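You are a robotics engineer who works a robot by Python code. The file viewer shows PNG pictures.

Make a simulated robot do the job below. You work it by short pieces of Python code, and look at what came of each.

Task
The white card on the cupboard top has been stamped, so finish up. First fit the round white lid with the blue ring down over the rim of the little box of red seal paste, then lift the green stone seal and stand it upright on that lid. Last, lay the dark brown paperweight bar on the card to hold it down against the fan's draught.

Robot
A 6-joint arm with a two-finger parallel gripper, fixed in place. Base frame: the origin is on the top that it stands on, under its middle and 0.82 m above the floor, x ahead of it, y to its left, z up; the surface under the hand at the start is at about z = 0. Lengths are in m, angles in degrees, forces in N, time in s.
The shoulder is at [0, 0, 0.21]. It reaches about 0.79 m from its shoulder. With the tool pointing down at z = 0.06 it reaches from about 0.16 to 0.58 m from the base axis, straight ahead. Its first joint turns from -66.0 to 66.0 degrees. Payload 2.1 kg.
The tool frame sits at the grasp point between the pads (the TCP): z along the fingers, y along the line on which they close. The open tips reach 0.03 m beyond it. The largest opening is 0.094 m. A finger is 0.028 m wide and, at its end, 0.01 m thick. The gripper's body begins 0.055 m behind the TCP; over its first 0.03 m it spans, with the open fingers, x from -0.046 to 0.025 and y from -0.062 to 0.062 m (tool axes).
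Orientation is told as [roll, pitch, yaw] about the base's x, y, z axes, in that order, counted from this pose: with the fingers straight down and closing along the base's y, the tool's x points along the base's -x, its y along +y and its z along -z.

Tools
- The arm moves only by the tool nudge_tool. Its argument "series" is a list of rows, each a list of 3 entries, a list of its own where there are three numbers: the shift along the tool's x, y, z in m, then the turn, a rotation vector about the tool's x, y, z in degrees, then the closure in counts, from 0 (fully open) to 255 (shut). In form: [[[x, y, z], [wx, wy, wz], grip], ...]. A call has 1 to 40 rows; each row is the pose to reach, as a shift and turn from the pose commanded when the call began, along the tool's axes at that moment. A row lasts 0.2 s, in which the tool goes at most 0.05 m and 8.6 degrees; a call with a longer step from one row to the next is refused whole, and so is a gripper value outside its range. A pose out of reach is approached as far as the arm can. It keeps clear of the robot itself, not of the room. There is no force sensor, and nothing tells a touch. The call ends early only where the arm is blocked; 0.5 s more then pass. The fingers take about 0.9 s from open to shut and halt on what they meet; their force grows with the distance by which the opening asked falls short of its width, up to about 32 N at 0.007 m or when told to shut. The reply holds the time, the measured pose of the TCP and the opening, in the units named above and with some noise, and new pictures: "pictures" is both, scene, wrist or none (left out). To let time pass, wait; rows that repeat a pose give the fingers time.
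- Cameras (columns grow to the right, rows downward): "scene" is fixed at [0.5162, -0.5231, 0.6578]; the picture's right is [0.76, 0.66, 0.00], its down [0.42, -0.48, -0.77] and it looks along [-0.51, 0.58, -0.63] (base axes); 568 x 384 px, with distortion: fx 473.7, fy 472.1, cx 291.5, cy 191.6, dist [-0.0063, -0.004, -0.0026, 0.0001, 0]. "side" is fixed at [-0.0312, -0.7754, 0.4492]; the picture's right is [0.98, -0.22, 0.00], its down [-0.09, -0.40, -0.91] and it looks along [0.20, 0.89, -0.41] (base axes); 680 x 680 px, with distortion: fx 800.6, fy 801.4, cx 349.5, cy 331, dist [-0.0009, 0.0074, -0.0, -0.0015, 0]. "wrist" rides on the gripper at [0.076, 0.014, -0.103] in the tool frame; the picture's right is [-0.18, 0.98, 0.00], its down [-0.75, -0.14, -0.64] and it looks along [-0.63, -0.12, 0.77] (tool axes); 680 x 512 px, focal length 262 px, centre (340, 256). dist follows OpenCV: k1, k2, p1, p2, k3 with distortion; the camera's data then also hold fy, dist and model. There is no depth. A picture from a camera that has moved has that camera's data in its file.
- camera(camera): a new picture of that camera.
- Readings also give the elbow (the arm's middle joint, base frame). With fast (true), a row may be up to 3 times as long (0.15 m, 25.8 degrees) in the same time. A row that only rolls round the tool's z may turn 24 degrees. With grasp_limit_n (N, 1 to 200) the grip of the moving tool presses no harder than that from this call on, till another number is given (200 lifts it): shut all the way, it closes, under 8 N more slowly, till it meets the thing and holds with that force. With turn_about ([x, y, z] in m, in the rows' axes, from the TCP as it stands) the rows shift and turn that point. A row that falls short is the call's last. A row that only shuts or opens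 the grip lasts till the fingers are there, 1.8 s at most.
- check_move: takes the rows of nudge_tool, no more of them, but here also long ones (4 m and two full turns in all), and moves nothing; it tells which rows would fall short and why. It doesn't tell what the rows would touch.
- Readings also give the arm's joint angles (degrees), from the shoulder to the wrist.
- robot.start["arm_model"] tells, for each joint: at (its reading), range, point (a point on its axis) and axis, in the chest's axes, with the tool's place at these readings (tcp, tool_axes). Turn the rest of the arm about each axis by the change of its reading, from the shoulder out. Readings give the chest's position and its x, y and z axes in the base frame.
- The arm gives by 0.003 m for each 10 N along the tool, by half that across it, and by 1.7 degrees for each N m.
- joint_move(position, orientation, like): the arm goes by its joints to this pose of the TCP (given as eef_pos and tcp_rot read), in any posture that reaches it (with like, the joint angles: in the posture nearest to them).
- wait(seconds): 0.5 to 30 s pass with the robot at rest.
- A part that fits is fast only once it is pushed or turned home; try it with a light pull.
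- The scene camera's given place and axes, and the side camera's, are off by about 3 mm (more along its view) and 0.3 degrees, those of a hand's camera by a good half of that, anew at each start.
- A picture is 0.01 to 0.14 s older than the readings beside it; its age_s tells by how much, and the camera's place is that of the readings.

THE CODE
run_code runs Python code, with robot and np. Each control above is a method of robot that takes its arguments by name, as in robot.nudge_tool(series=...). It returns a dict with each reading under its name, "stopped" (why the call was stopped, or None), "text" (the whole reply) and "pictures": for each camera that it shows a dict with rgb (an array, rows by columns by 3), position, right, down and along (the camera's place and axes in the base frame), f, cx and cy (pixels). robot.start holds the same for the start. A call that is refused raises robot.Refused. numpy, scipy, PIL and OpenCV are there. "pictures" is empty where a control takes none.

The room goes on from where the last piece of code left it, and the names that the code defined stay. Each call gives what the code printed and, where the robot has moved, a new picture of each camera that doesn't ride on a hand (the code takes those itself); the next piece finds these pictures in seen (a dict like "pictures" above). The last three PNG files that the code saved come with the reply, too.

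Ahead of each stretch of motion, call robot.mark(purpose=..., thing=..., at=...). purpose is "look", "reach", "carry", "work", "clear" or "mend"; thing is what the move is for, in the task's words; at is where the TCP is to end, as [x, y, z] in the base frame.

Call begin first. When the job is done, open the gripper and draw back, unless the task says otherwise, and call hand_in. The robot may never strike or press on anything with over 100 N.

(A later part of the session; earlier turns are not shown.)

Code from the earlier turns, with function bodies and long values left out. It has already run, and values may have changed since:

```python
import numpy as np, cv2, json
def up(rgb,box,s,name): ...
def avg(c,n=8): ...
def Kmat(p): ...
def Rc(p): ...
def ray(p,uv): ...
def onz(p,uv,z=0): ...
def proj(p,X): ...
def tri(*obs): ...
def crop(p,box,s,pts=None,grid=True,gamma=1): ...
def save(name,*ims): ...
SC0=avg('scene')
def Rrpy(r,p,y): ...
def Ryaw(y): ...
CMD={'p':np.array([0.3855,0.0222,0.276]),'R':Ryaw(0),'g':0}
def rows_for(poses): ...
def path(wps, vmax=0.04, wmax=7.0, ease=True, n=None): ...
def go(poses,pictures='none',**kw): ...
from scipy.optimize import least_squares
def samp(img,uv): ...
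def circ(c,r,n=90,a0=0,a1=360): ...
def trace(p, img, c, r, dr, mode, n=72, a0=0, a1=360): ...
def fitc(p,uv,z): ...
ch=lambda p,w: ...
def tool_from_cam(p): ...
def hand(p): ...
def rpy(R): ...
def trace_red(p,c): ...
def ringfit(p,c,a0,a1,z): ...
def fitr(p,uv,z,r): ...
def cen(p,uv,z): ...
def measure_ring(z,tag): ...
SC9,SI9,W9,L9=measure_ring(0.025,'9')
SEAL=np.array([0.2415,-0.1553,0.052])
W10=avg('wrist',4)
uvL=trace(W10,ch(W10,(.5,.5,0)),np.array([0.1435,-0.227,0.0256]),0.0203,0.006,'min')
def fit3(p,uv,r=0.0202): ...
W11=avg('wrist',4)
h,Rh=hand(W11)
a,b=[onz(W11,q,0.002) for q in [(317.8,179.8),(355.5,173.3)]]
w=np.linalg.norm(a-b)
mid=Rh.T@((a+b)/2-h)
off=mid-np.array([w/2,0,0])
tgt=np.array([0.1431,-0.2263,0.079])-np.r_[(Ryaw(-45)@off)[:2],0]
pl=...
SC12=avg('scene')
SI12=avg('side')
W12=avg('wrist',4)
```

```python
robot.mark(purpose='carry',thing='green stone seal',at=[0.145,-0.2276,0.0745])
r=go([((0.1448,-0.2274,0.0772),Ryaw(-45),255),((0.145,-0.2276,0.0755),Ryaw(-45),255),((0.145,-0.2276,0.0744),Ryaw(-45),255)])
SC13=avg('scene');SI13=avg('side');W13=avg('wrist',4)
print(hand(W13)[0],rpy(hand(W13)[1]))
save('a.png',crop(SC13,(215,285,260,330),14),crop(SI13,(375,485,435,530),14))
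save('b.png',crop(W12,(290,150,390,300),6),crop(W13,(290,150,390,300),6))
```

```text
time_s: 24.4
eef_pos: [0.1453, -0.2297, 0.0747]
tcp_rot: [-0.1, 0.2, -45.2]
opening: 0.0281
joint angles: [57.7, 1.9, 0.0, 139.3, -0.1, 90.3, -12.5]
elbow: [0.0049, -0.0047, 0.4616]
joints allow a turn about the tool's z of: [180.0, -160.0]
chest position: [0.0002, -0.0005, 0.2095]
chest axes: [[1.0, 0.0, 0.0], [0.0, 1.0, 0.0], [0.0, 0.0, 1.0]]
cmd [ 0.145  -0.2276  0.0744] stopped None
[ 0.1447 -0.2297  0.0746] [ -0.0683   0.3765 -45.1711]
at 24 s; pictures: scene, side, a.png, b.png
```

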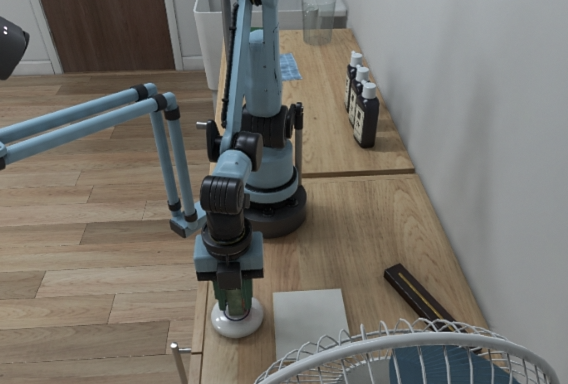

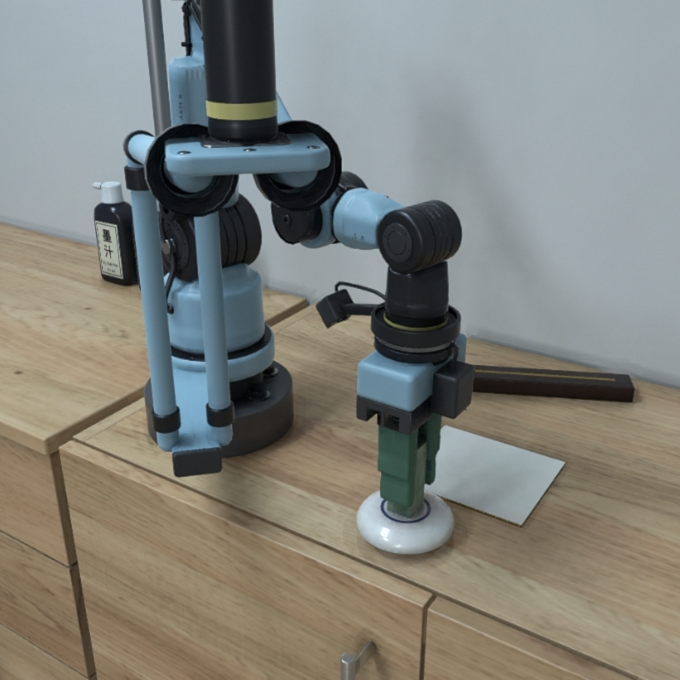

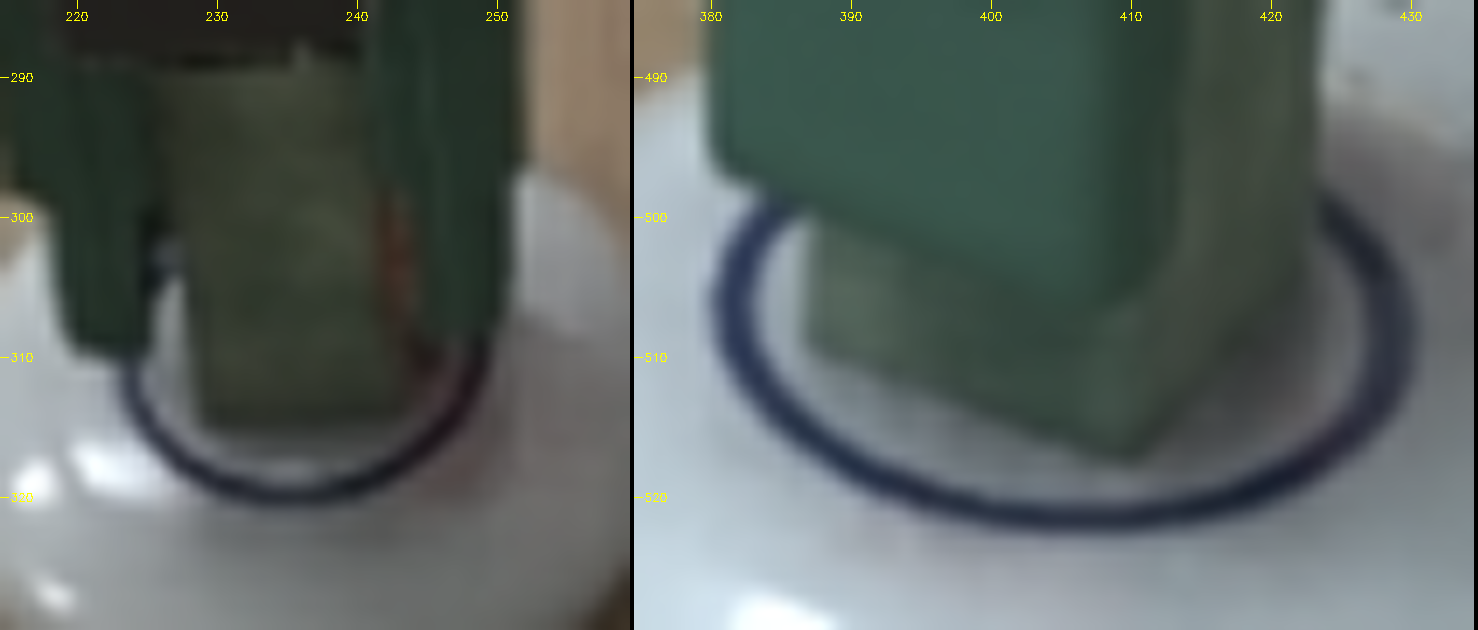

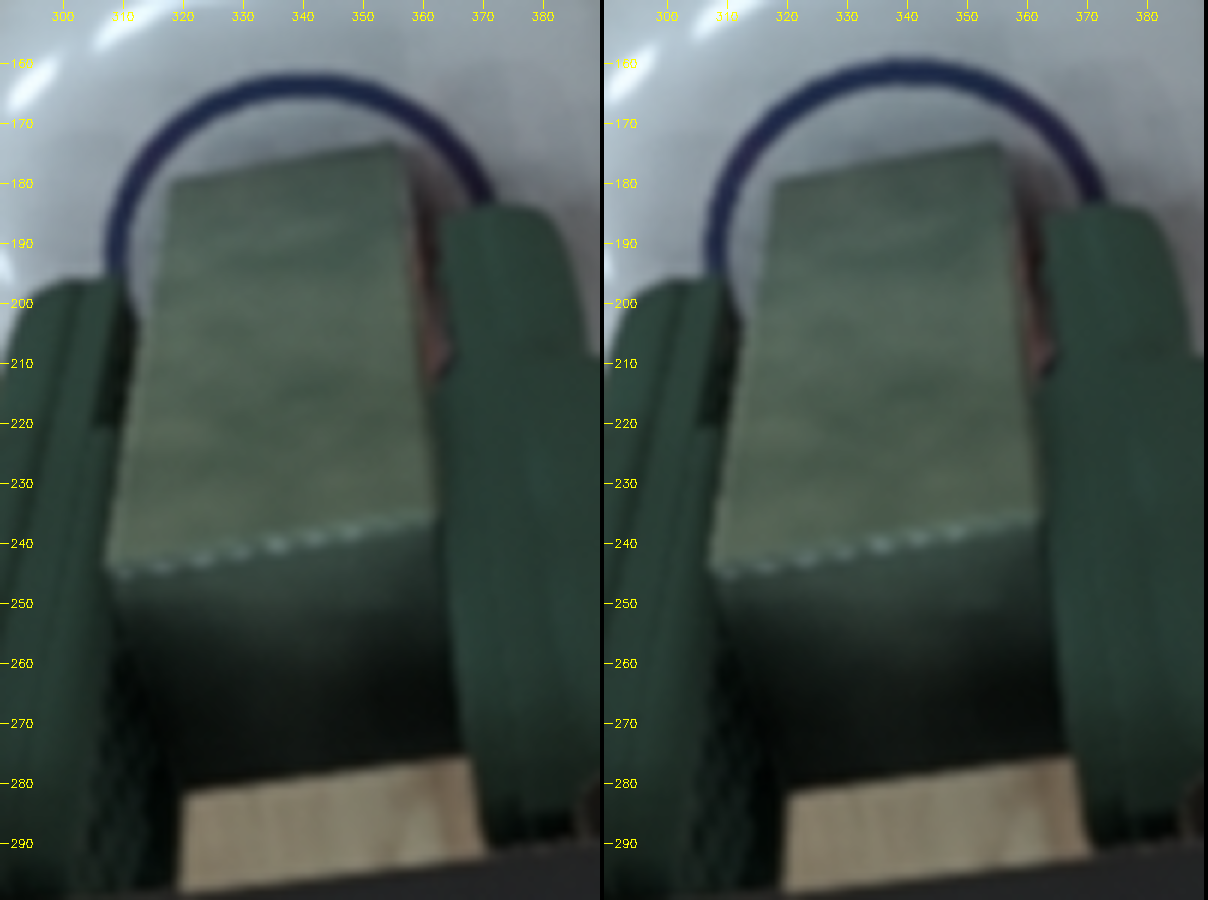

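```python
robot.mark(purpose='clear',thing='green stone seal',at=[0.145,-0.2276,0.135])
r=go([(CMD['p'].copy(),Ryaw(-45),85)])
assert r['opening']>0.055
BAR=np.array([0.3748,-0.0103,0.034])
pl=path([((0.1455,-0.2272,0.112),-45,85),((0.165,-0.21,0.143),-44,85),((0.26,-0.115,0.142),-32,85),((0.355,-0.028,0.10),-21.5,85),((0.3745,-0.0106,0.066),-20.4,85)],vmax=0.038,ease=True)
pl=pl[:-1]+[(np.array([0.3748,-0.0103,z]),Ryaw(-20.4),85) for z in (0.060,0.048,0.039,0.034)]
for p,R,g in pl: print(p,rpy(R)[2].round(1))
chk=robot.check_move(series=rows_for(pl))['text'];print(chk)
assert 'every row' in chk
robot.mark(purpose='reach',thing='dark brown paperweight bar',at=BAR.tolist())
r=go(pl)
SC14=avg('scene');SI14=avg('side');W14=avg('wrist',4)
print(hand(W14)[0],rpy(hand(W14)[1]))
save('a.png',crop(W14,(0,0,680,400),2,grid=False))
save('b.png',crop(SI14,(345,290,665,570),4))
```

```text
time_s: 25.3
eef_pos: [0.1449, -0.2292, 0.0719]
tcp_rot: [-0.1, -0.2, -45.3]
opening: 0.063
joint angles: [57.8, 2.0, 0.0, 140.1, 0.0, 89.8, -12.6]
elbow: [0.0043, -0.0052, 0.4604]
joints allow a turn about the tool's z of: [180.0, -160.0]
chest position: [0.0002, -0.0005, 0.2095]
chest axes: [[1.0, 0.0, 0.0], [0.0, 1.0, 0.0], [0.0, 0.0, 1.0]]
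cmd [ 0.145  -0.2276  0.0744] stopped None
[ 0.1451 -0.2276  0.088 ] -45.0
[ 0.1458 -0.2269  0.1152] -45.0
[ 0.162  -0.2127  0.1421] -44.2
[ 0.1874 -0.1882  0.1429] -41.8
[ 0.2123 -0.1629  0.1427] -38.5
[ 0.237  -0.1376  0.1424] -35.0
[ 0.2623 -0.1128  0.1419] -31.7
[ 0.2879 -0.0888  0.1374] -28.6
[ 0.313  -0.0658  0.1277] -25.6
[ 0.3372 -0.044   0.1138] -23.0
[ 0.3594 -0.024   0.095 ] -21.2
[ 0.37   -0.0146  0.0762] -20.6
[ 0.3748 -0.0103  0.06  ] -20.4
[ 0.3748 -0.0103  0.048 ] -20.4
[ 0.3748 -0.0103  0.039 ] -20.4
[ 0.3748 -0.0103  0.034 ] -20.4
every row is in reach
time_s: 28.9
eef_pos: [0.3732, -0.0082, 0.0329]
tcp_rot: [-0.2, -0.1, -20.7]
opening: 0.063
joint angles: [1.3, 29.3, 0.0, 142.7, -0.1, 90.0, 19.4]
elbow: [0.1203, -0.0031, 0.4292]
joints allow a turn about the tool's z of: [150.0, -190.0]
chest position: [0.0002, -0.0005, 0.2095]
chest axes: [[1.0, 0.0, 0.0], [0.0, 1.0, 0.0], [0.0, 0.0, 1.0]]
cmd [ 0.3748 -0.0103  0.034 ] stopped None
[ 0.3761 -0.0086  0.0336] [ -0.0921  -0.0724 -20.6765]
at 29 s; pictures: scene, side, a.png, b.png
```

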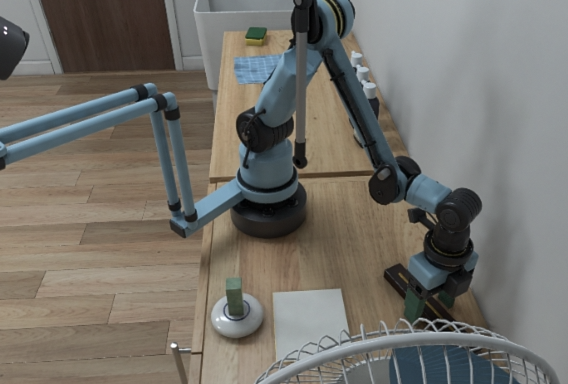

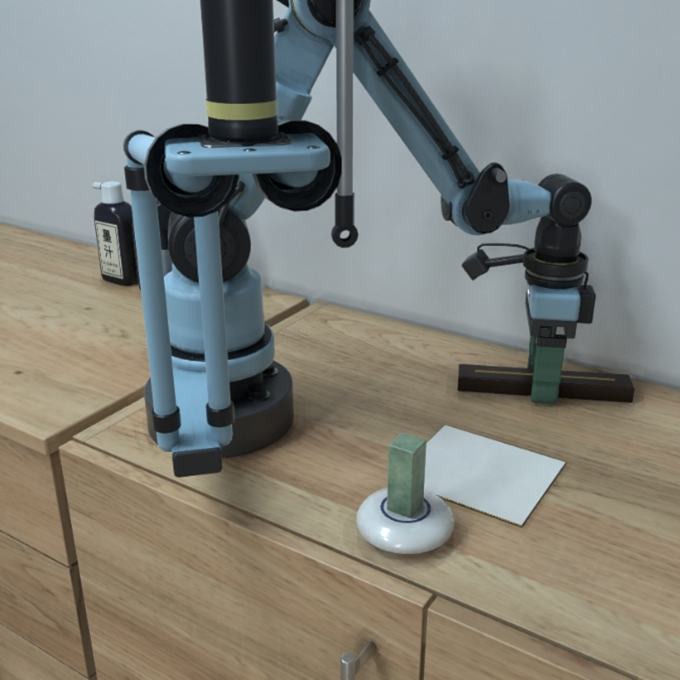

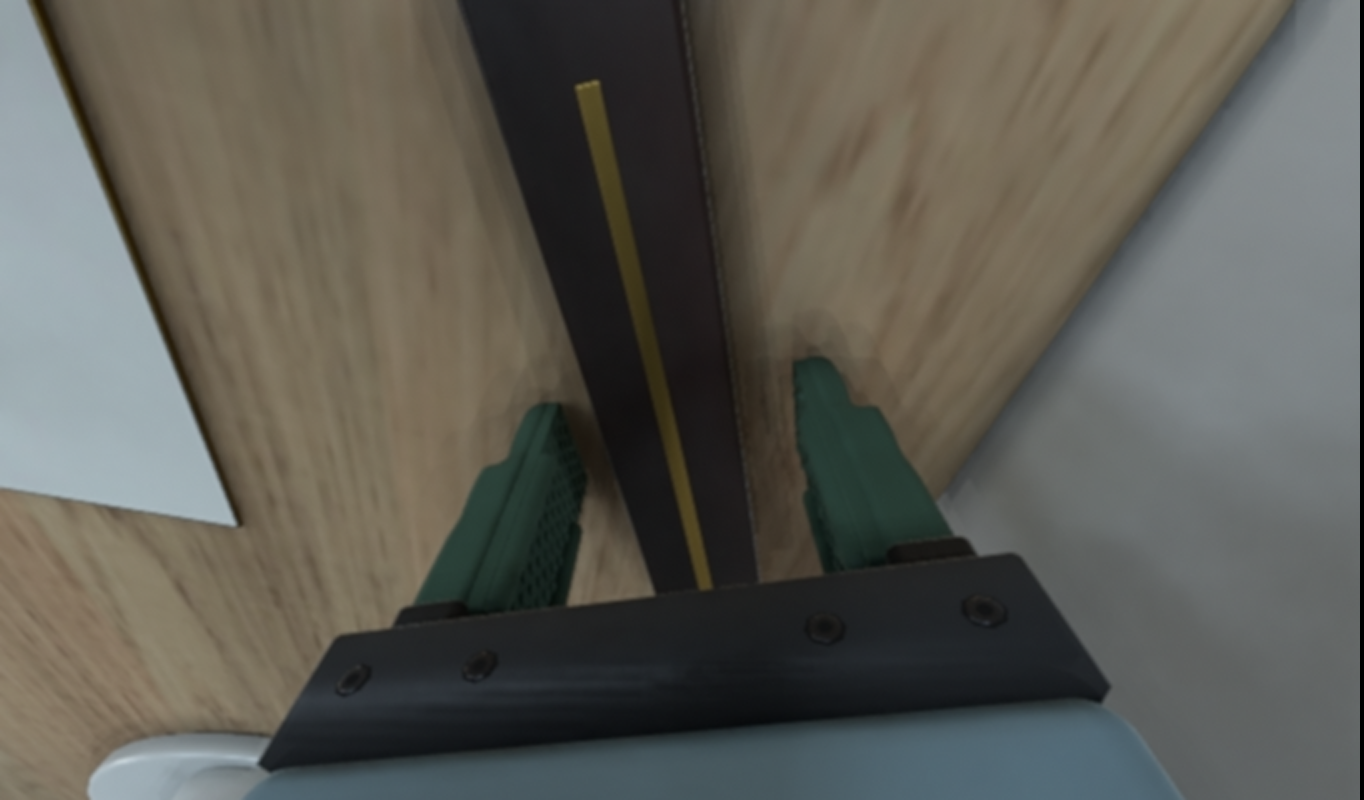

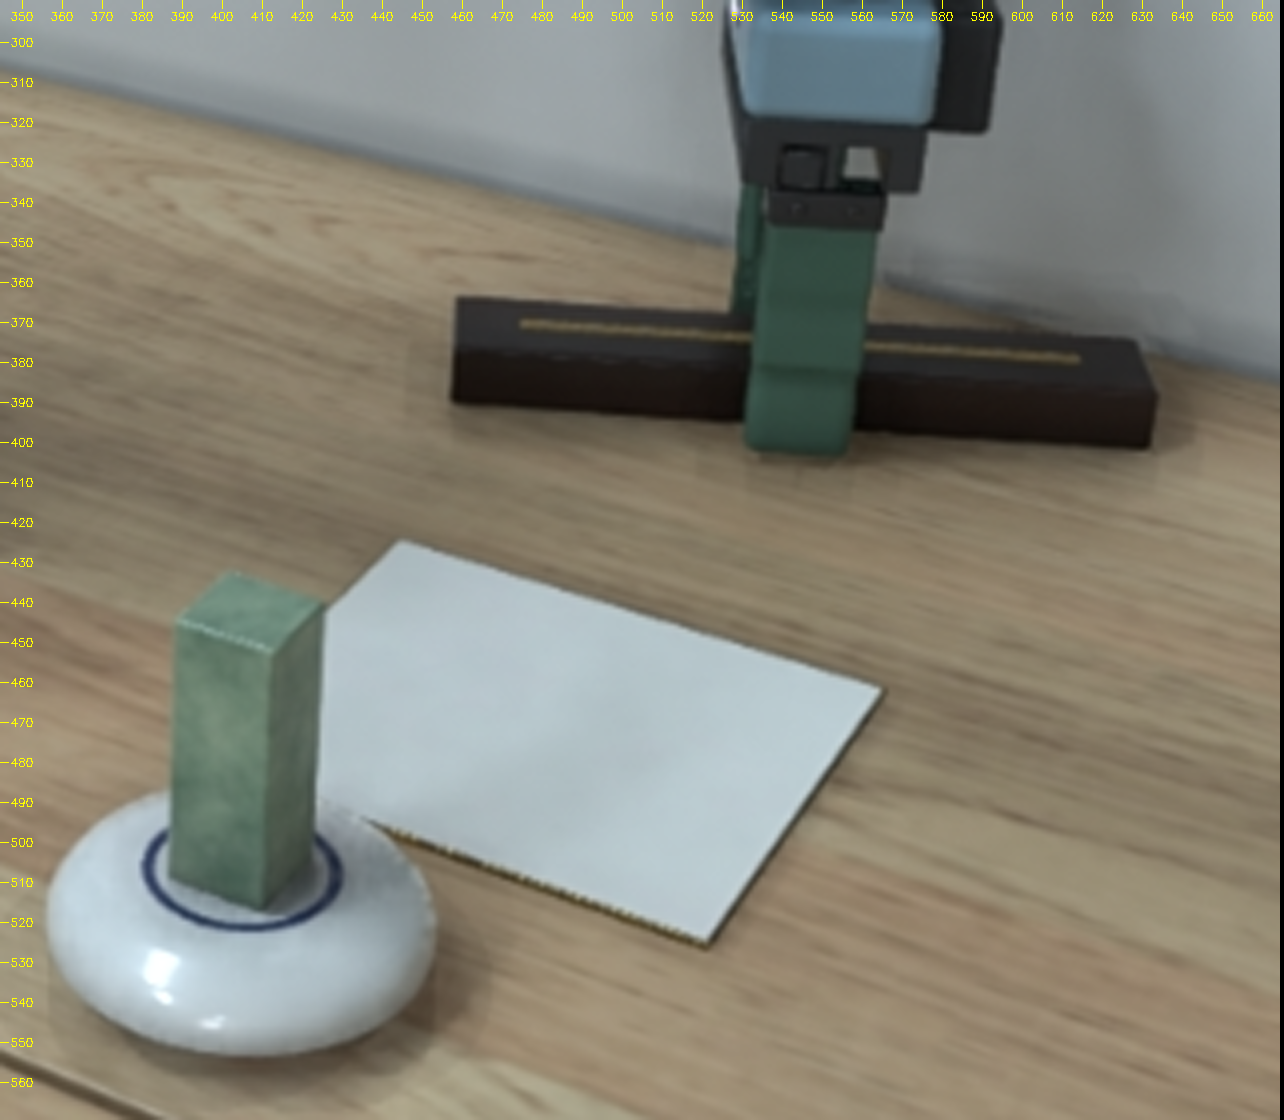

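```python
h,Rh=hand(W14)
a,b=[Rh.T@(onz(W14,q,0.019)-h) for q in [(293.7,42),(352,293)]]
d=(b-a)/np.linalg.norm(b-a);ctr=a+d*0.080
print('gold end',a,'bar centre in tool',ctr,'angle',np.degrees(np.arctan2(d[1],-d[0])))
print('card corner',onz(W14,(119,262.5),0.002))
cc=[onz(W10,q,0.002) for q in [(198,92.5),(443,35)]];print(cc, hand(W10)[0])
if abs(ctr[0])<0.006 and abs(ctr[1])<0.004:
    robot.mark(purpose='reach',thing='dark brown paperweight bar',at=BAR.tolist())
    r=go([(BAR,Ryaw(-20.4),255)],grasp_limit_n=30)
    W15=avg('wrist',3)
    save('a.png',crop(W15,(150,0,530,320),3))
```

```text
gold end [ 0.0774 -0.0023  0.0145] bar centre in tool [-0.0026 -0.0025  0.0146] angle -0.11993435551856119
card corner [ 0.3326 -0.16    0.002 ]
[array([ 0.1524, -0.151 ,  0.002 ]), array([ 0.2367, -0.0668,  0.002 ])] [ 0.2432 -0.1566  0.0519]
time_s: 30.1
eef_pos: [0.3732, -0.008, 0.0326]
tcp_rot: [0.0, 0.0, -20.4]
opening: 0.0354
joint angles: [1.3, 29.4, 0.0, 142.7, -0.1, 90.0, 19.2]
elbow: [0.1238, -0.0043, 0.4269]
joints allow a turn about the tool's z of: [150.0, -190.0]
chest position: [0.0002, -0.0005, 0.2095]
chest axes: [[1.0, 0.0, 0.0], [0.0, 1.0, 0.0], [0.0, 0.0, 1.0]]
cmd [ 0.3748 -0.0103  0.034 ] stopped None
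at 30 s; pictures: scene, side, a.png
```

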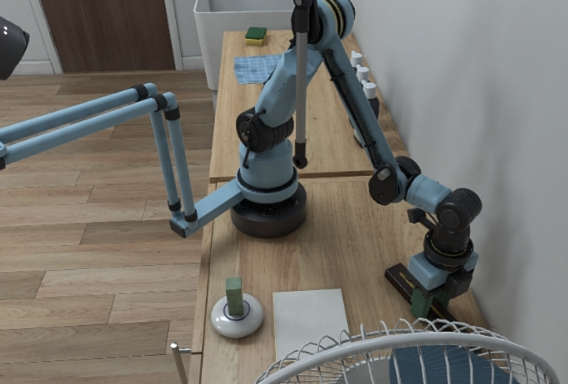

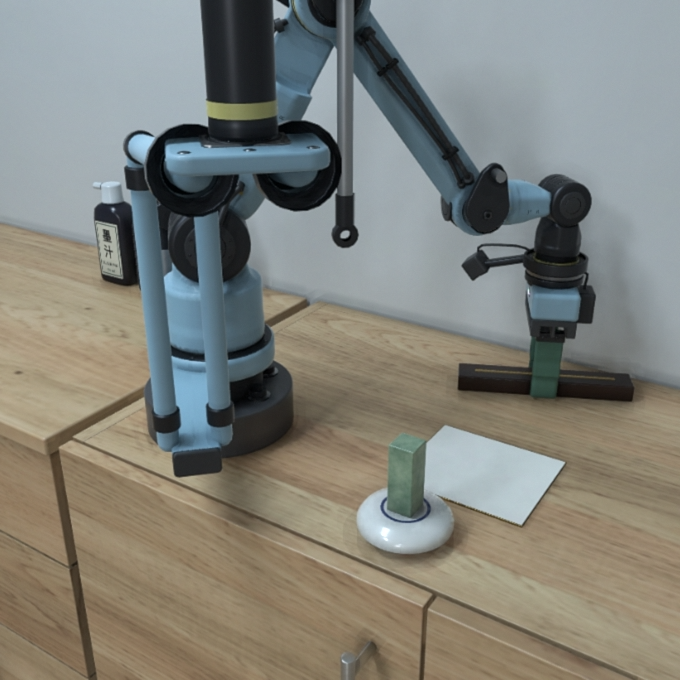

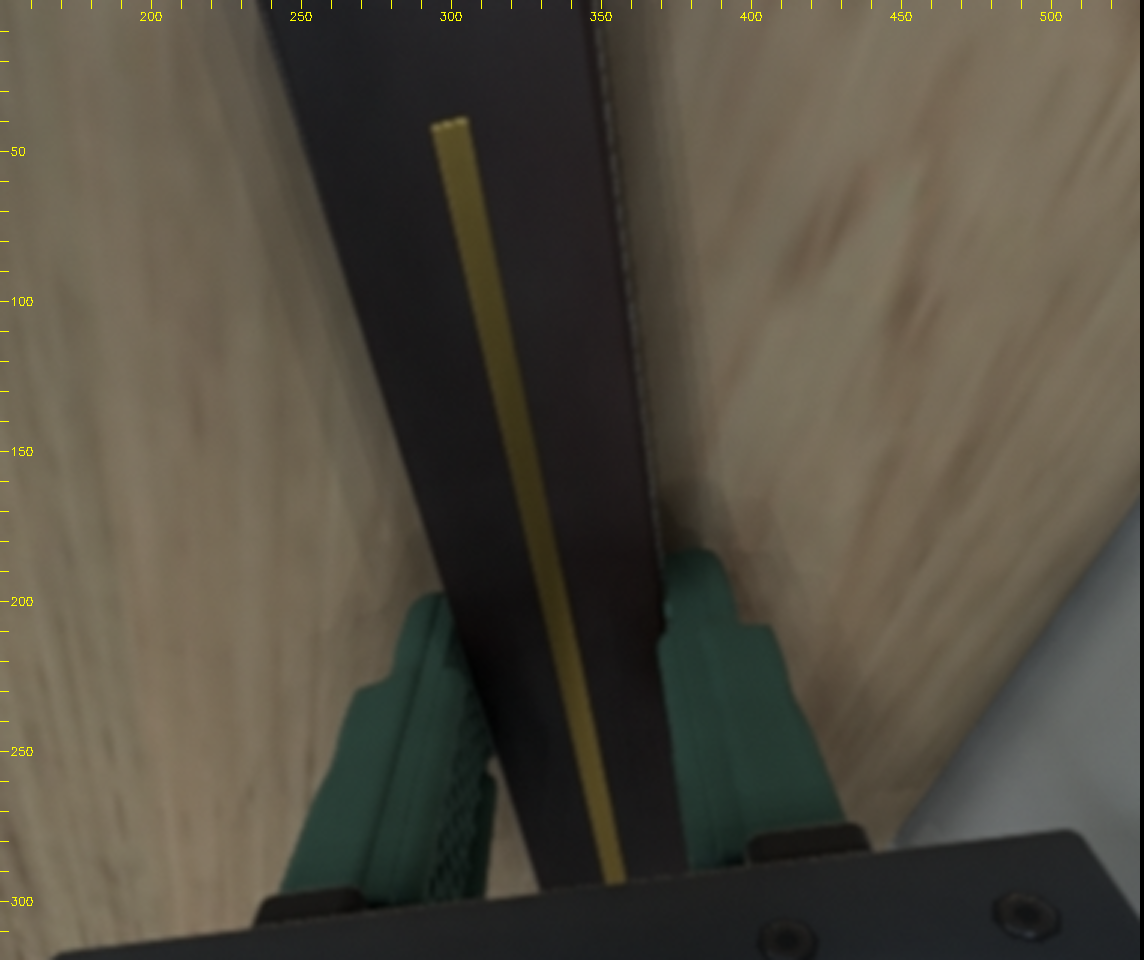

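```python
T=np.array([0.2405,-0.1535,0.046])
pl=path([((0.3735,-0.012,0.056),-20.6,255),((0.345,-0.043,0.078),-26,255),((0.275,-0.116,0.078),-40,255),((0.2435,-0.1503,0.060),-45,255),(T,-45.2,255)],vmax=0.027)
for p,R,g in pl: print(p,rpy(R)[2].round(1))
robot.mark(purpose='carry',thing='dark brown paperweight bar',at=[0.2405,-0.1535,0.035])
r=go(pl)
SC16=avg('scene',4);SI16=avg('side',4);W16=avg('wrist',3)
print(hand(W16)[0],rpy(hand(W16)[1]))
save('a.png',crop(W16,(0,0,680,400),2,grid=False))
save('b.png',crop(SI16,(345,370,625,570),5))
```

```text
[ 0.3746 -0.0106  0.044 ] -20.4
[ 0.3707 -0.0152  0.0626] -21.1
[ 0.3554 -0.0318  0.0752] -24.0
[ 0.3378 -0.0507  0.078 ] -27.4
[ 0.3197 -0.0695  0.078 ] -31.1
[ 0.3015 -0.0882  0.078 ] -34.9
[ 0.2835 -0.107   0.078 ] -38.5
[ 0.2657 -0.126   0.0764] -41.6
[ 0.2493 -0.144   0.0672] -44.3
[ 0.2418 -0.1521  0.0545] -45.1
[ 0.2405 -0.1535  0.046 ] -45.2
time_s: 32.8
eef_pos: [0.2378, -0.155, 0.0458]
tcp_rot: [-0.1, 0.1, -45.3]
opening: 0.0354
joint angles: [33.0, 12.1, 0.0, 148.1, 0.1, 90.1, 12.3]
elbow: [0.0445, -0.029, 0.4493]
joints allow a turn about the tool's z of: [160.0, -180.0]
chest position: [0.0002, -0.0005, 0.2095]
chest axes: [[1.0, 0.0, 0.0], [0.0, 1.0, 0.0], [0.0, 0.0, 1.0]]
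cmd [ 0.2405 -0.1535  0.046 ] stopped None
[ 0.2392 -0.1551  0.0461] [  0.0022   0.1161 -45.2303]
at 33 s; pictures: scene, side, a.png, b.png
```

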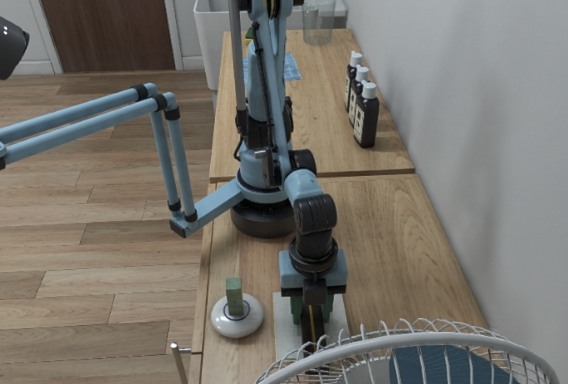

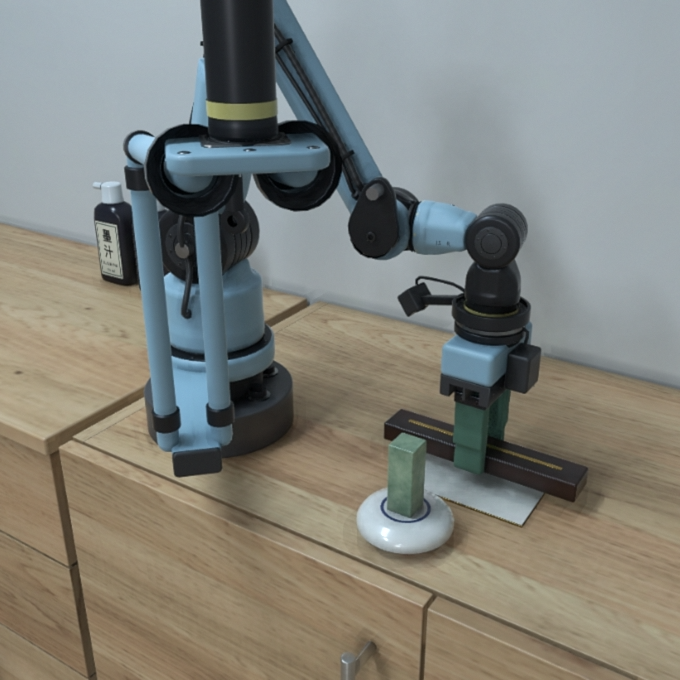

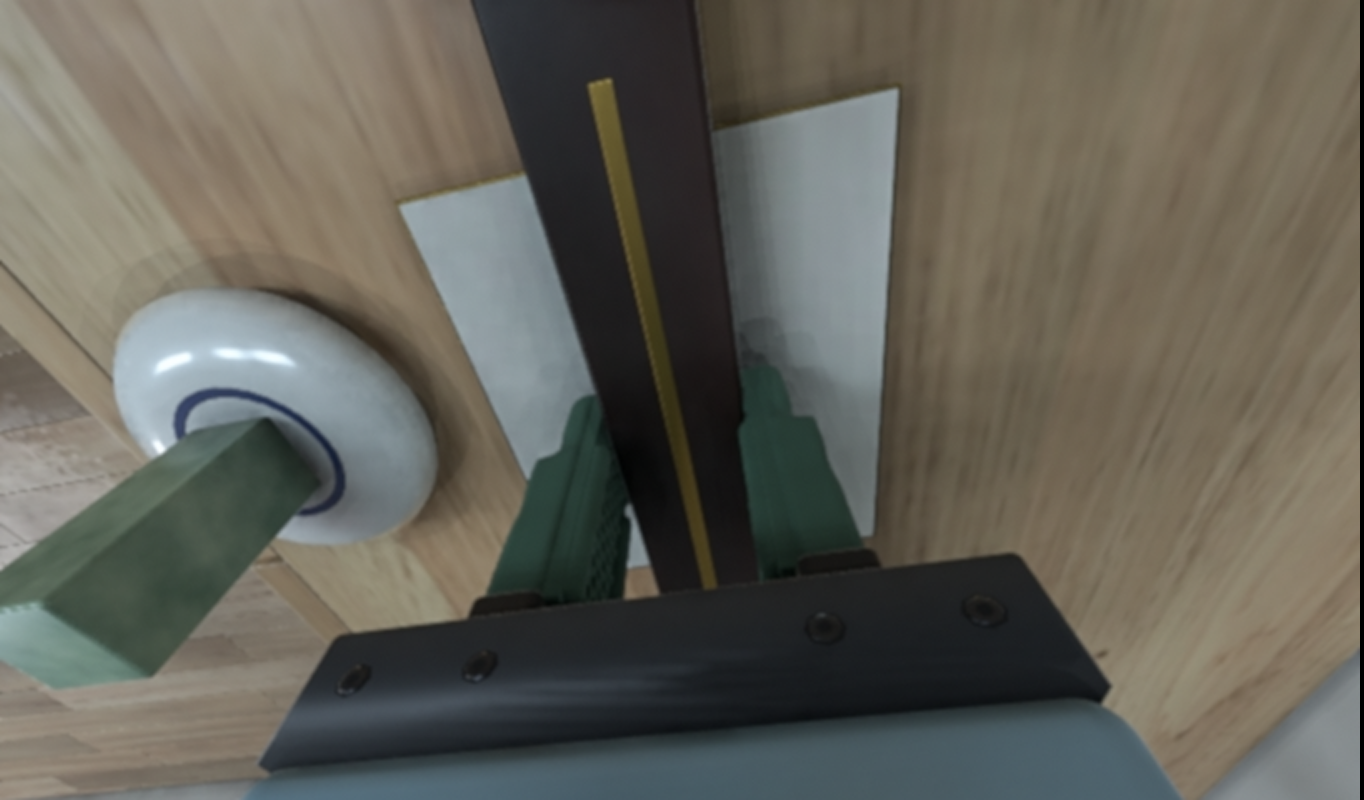

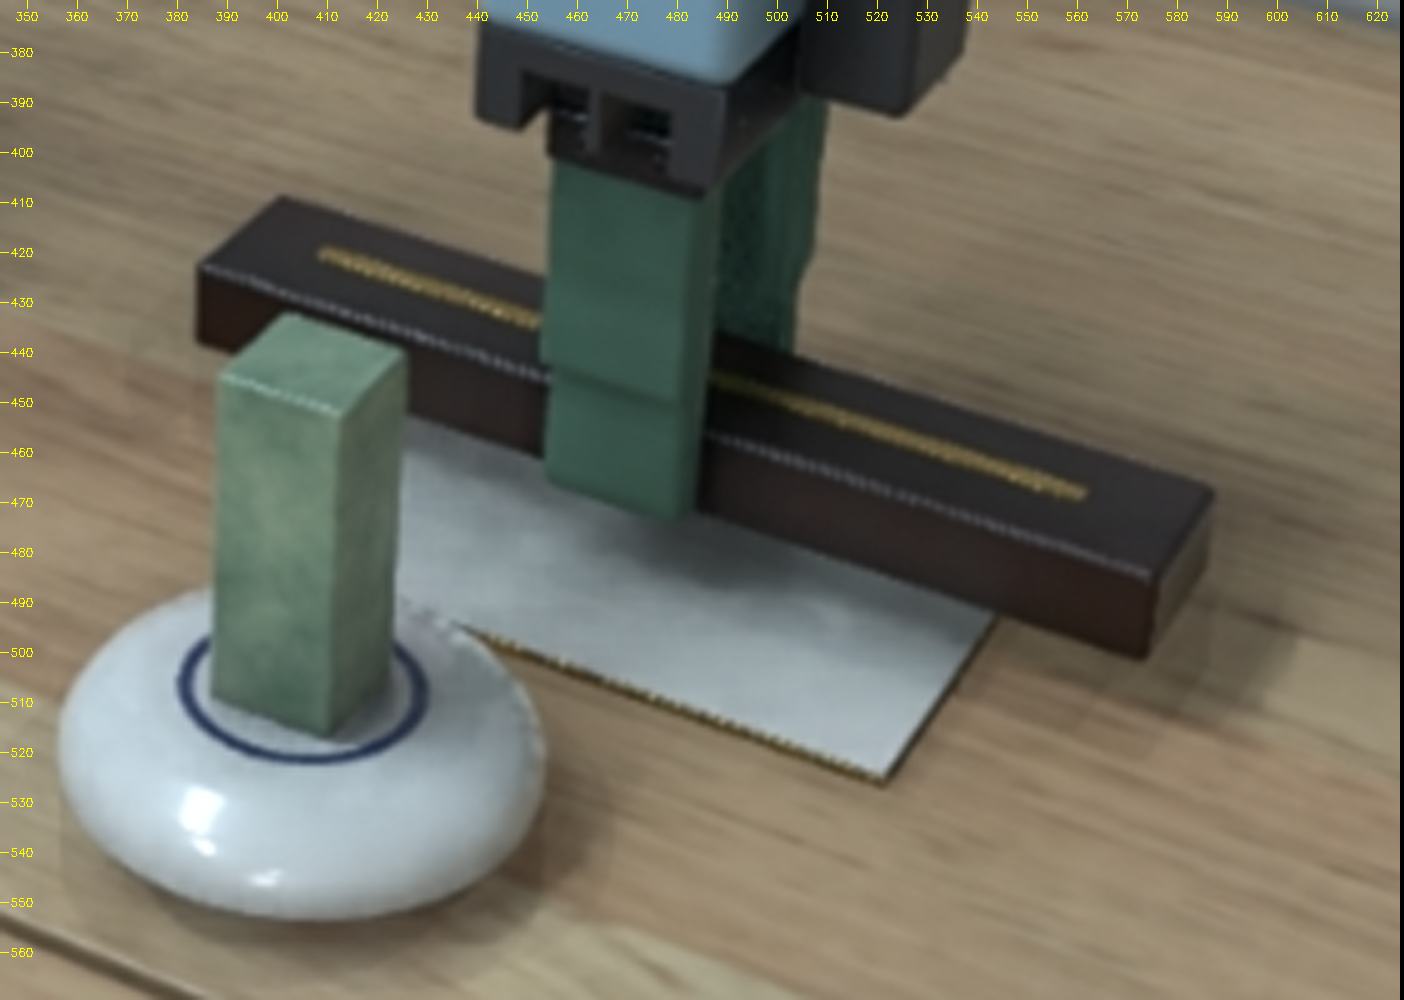

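```python
robot.mark(purpose='carry',thing='dark brown paperweight bar',at=[0.241,-0.153,0.0345])
r=go([((0.241,-0.153,z),Ryaw(-45.2),255) for z in (0.041,0.0372,0.0345)])
SI17=avg('side',4);W17=avg('wrist',3)
print(hand(W17)[0],rpy(hand(W17)[1]))
save('b.png',crop(SI17,(345,390,625,570),5))
```

```text
time_s: 33.7
eef_pos: [0.2399, -0.1544, 0.0345]
tcp_rot: [-0.1, 0.0, -45.3]
opening: 0.0354
joint angles: [32.8, 15.5, 0.0, 151.7, 0.0, 90.0, 12.5]
elbow: [0.0559, -0.0374, 0.4515]
joints allow a turn about the tool's z of: [160.0, -180.0]
chest position: [0.0002, -0.0005, 0.2095]
chest axes: [[1.0, 0.0, 0.0], [0.0, 1.0, 0.0], [0.0, 0.0, 1.0]]
cmd [ 0.241  -0.153   0.0345] stopped None
[ 0.2406 -0.1548  0.0341] [  0.09     0.0287 -45.3226]
at 34 s; pictures: scene, side, b.png
```

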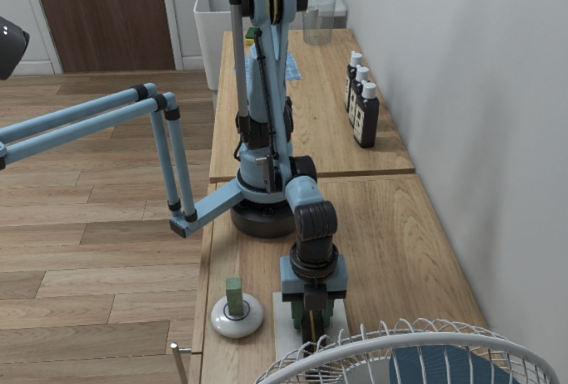

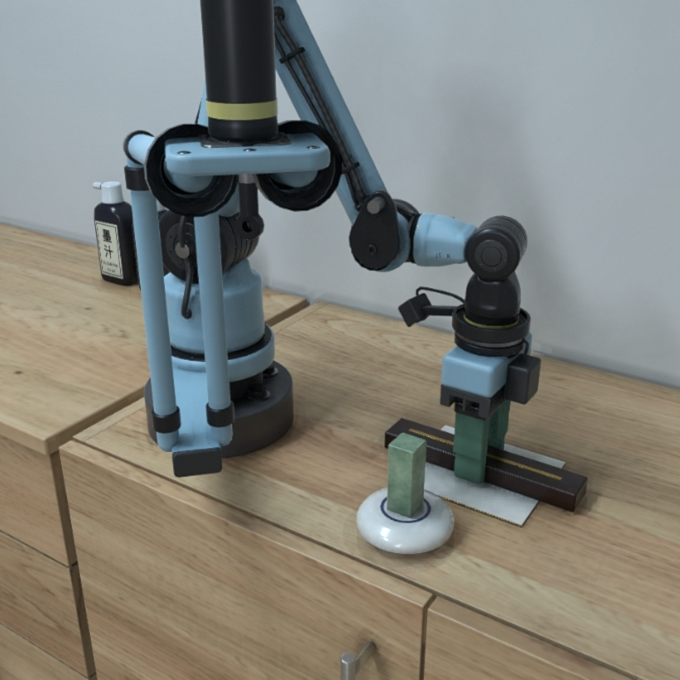

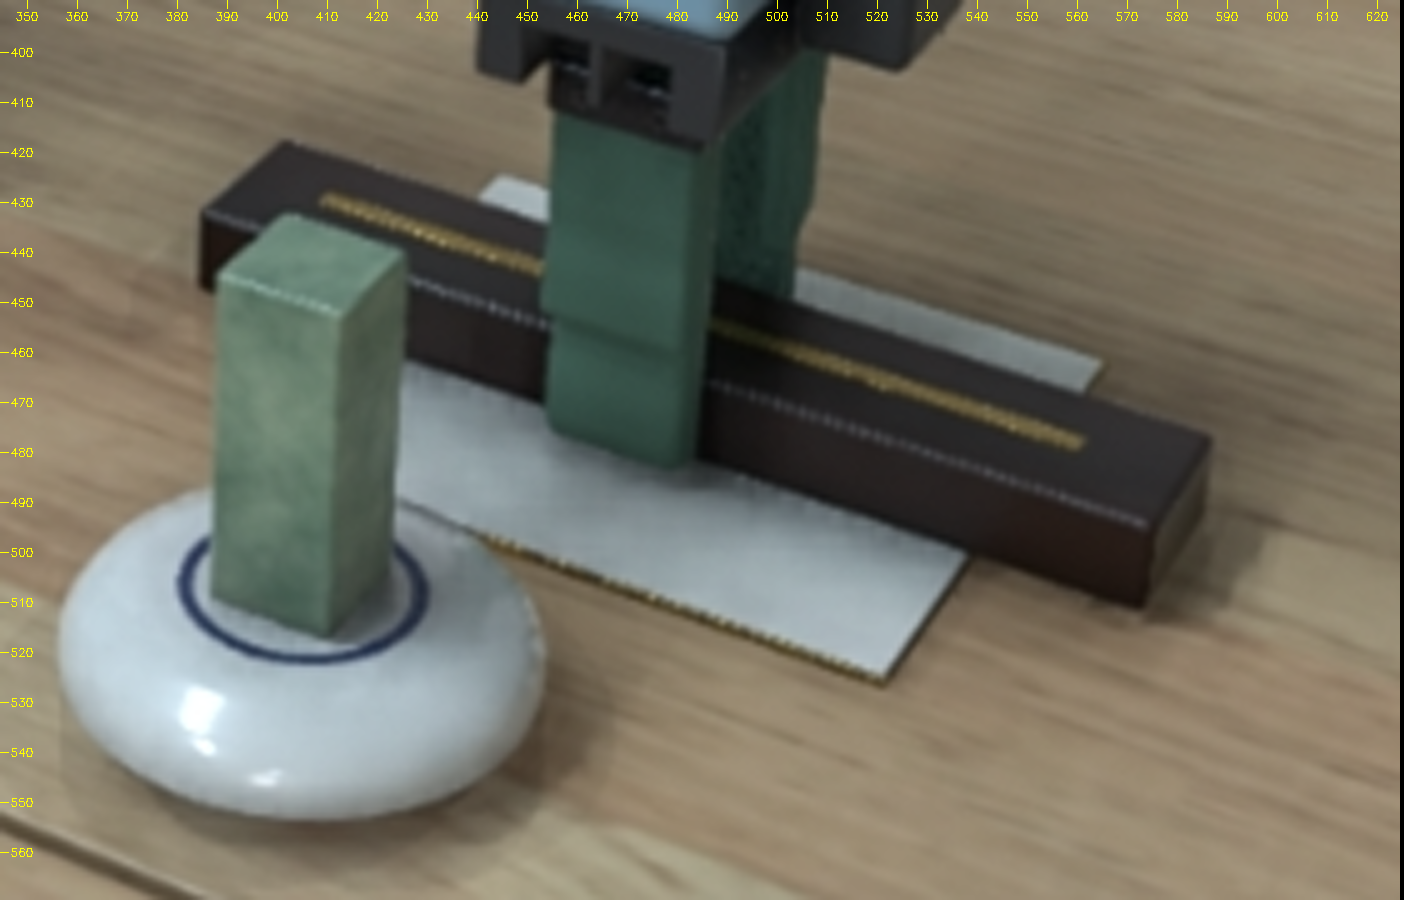

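```python
END=np.array([0.255,-0.125,0.17])
robot.mark(purpose='clear',thing='dark brown paperweight bar',at=END.tolist())
r=go([(CMD['p'].copy(),Ryaw(-45.2),90)])
assert r['opening']>0.055
pl=path([((0.2412,-0.1526,0.075),-45.2,60),(END,-45.2,0)],vmax=0.035)
r=go(pl)
SC18=avg('scene');SI18=avg('side');W18=avg('wrist',4)
print(hand(W18)[0])
save('a.png',crop(W18,(0,0,680,400),2,grid=False))
save('b.png',crop(SI18,(345,390,625,570),5))
dd=np.abs(SC18['rgb'].astype(int)-SC0['rgb']).max(2)
save('c.png',crop(SC0,(180,0,568,384),2,grid=False),crop(SC18,(180,0,568,384),2,grid=False))
```

```text
time_s: 34.7
eef_pos: [0.2399, -0.1544, 0.0345]
tcp_rot: [-0.1, 0.0, -45.3]
opening: 0.0605
joint angles: [32.8, 15.5, 0.0, 151.7, 0.0, 90.0, 12.5]
elbow: [0.0559, -0.0374, 0.4515]
joints allow a turn about the tool's z of: [160.0, -180.0]
chest position: [0.0002, -0.0005, 0.2095]
chest axes: [[1.0, 0.0, 0.0], [0.0, 1.0, 0.0], [0.0, 0.0, 1.0]]
cmd [ 0.241  -0.153   0.0345] stopped None
time_s: 36.5
eef_pos: [0.2544, -0.1275, 0.1721]
tcp_rot: [-0.2, 0.0, -45.3]
opening: 0.0923
joint angles: [26.6, -11.4, 0.0, 110.4, -0.1, 90.0, 18.7]
elbow: [-0.0461, 0.0215, 0.4562]
joints allow a turn about the tool's z of: [150.0, -190.0]
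chest position: [0.0002, -0.0005, 0.2095]
chest axes: [[1.0, 0.0, 0.0], [0.0, 1.0, 0.0], [0.0, 0.0, 1.0]]
cmd [ 0.255 -0.125  0.17 ] stopped None
[ 0.2556 -0.1273  0.1724]
at 37 s; pictures: scene, side, a.png, b.png, c.png
```

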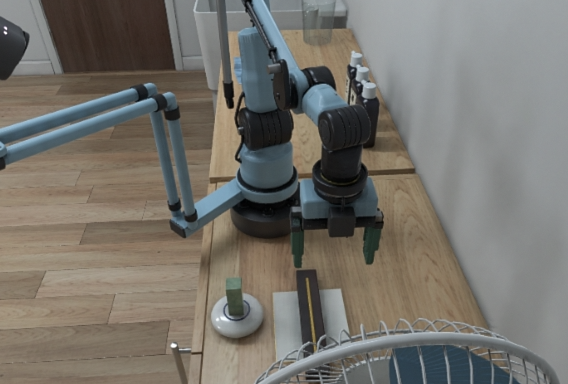

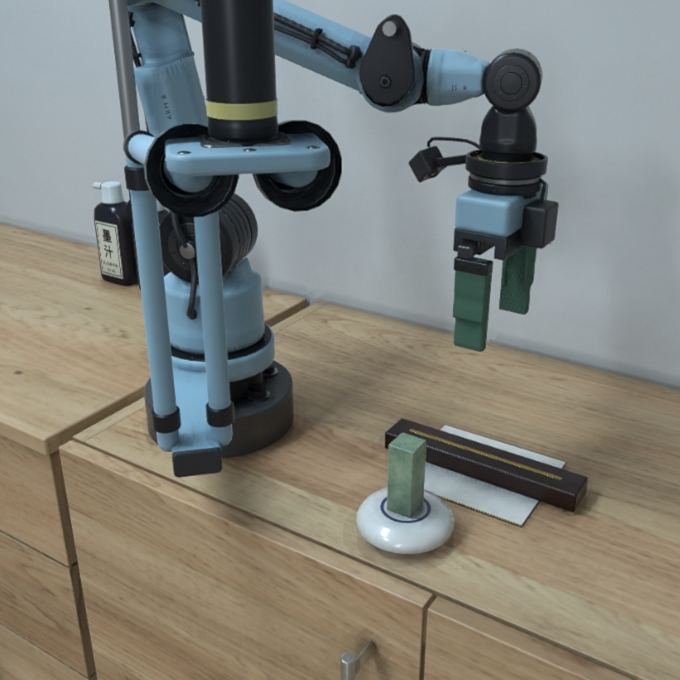

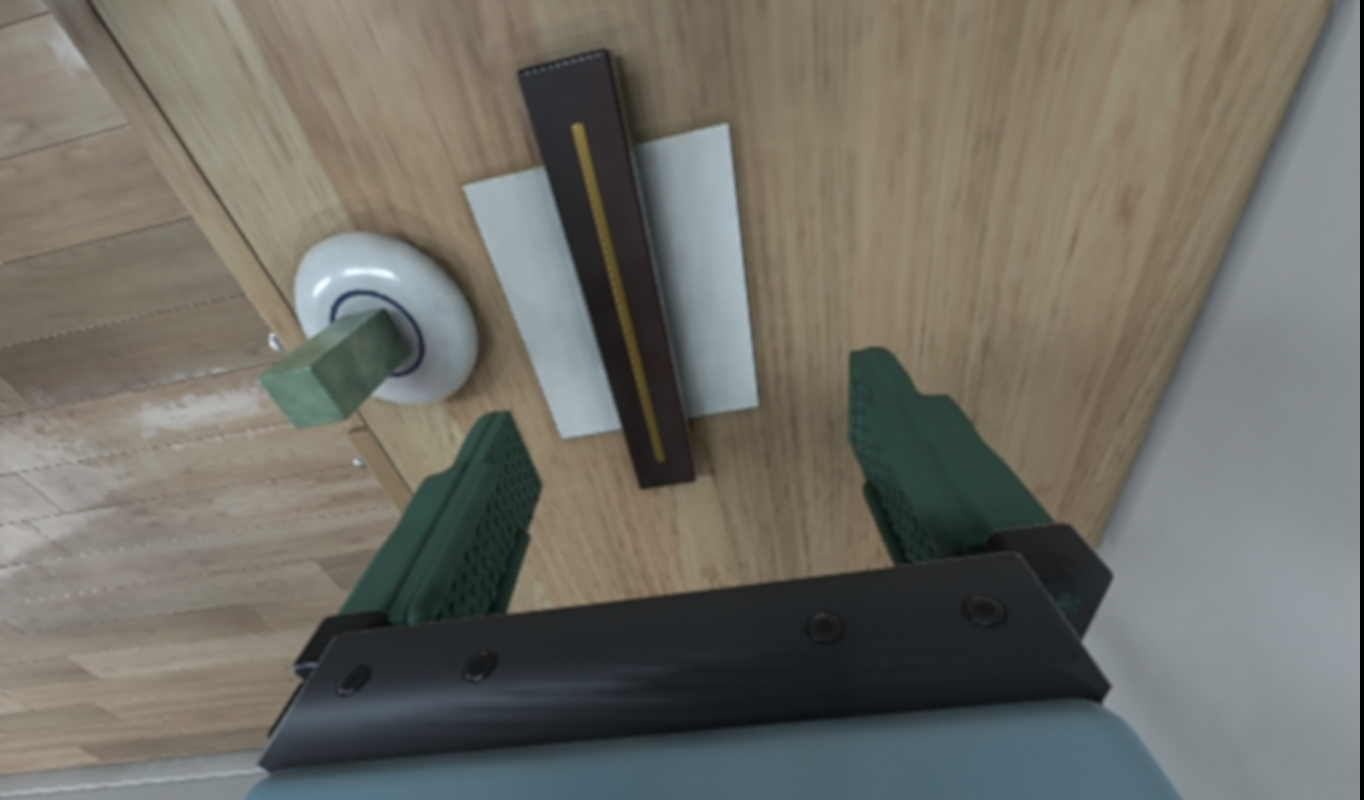

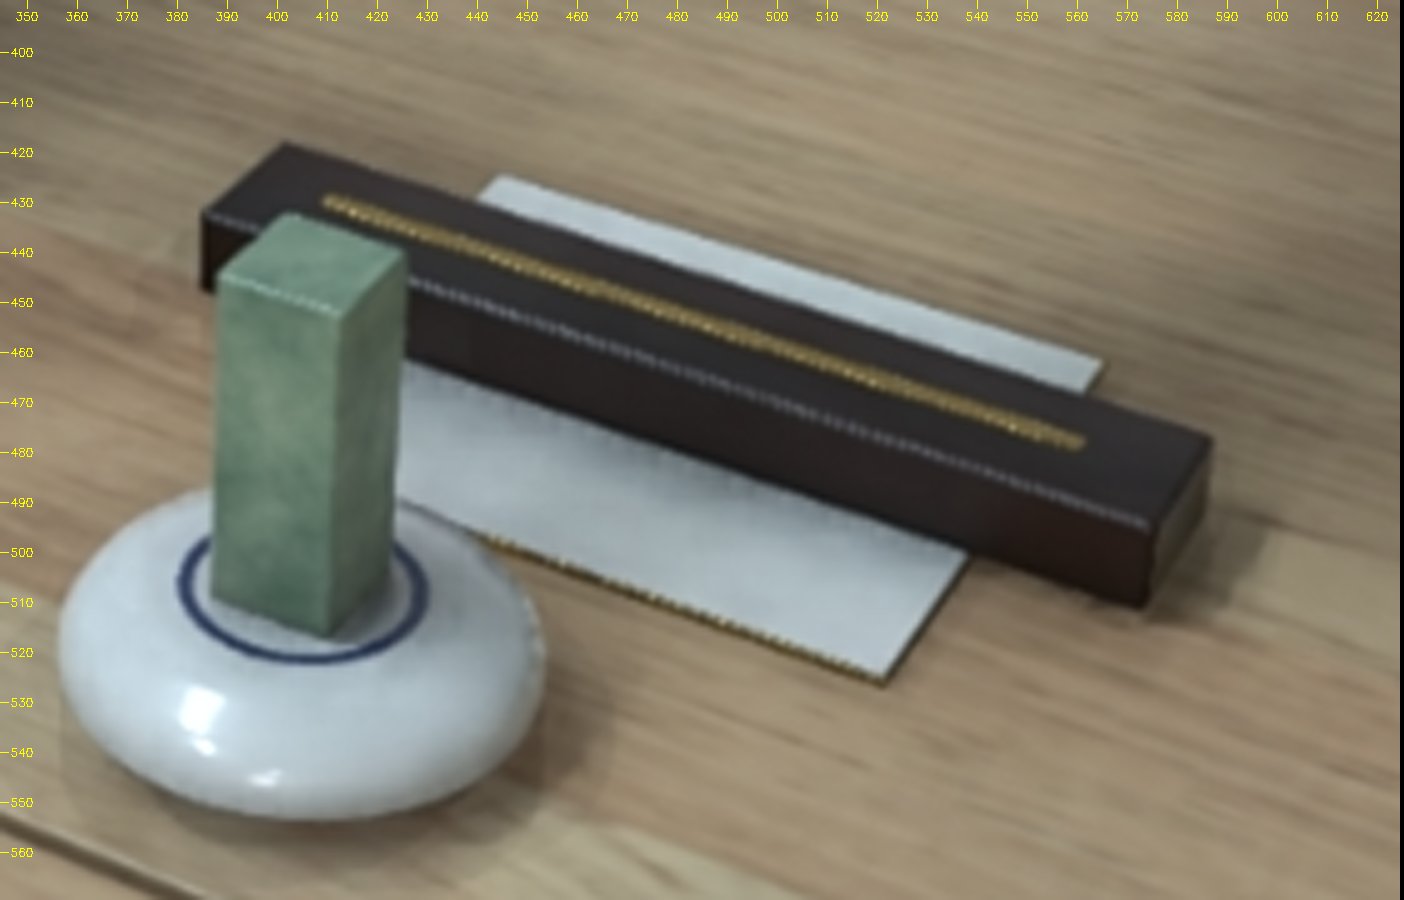

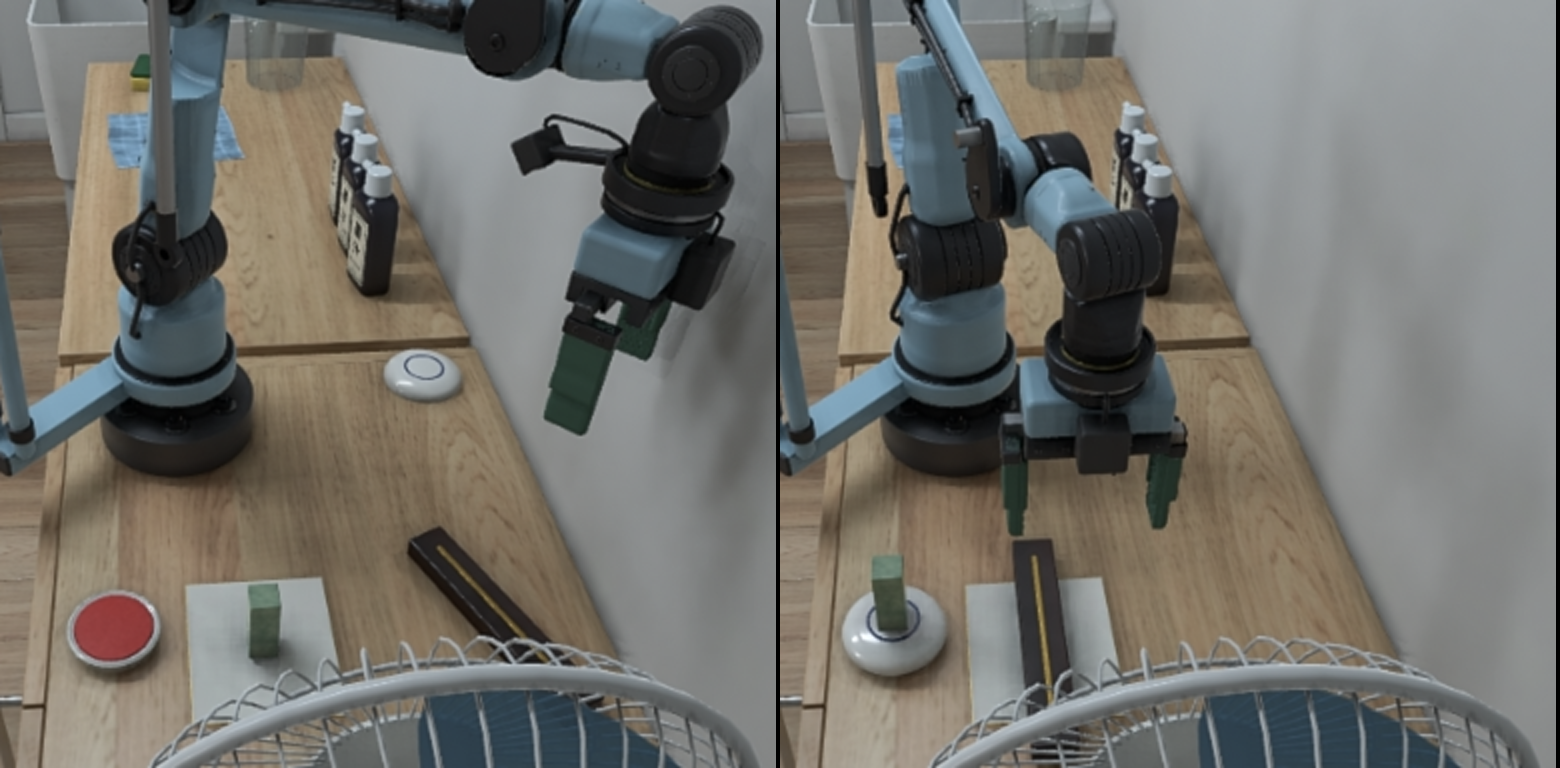

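Request:
hand_in()

```text
Handed in.
```

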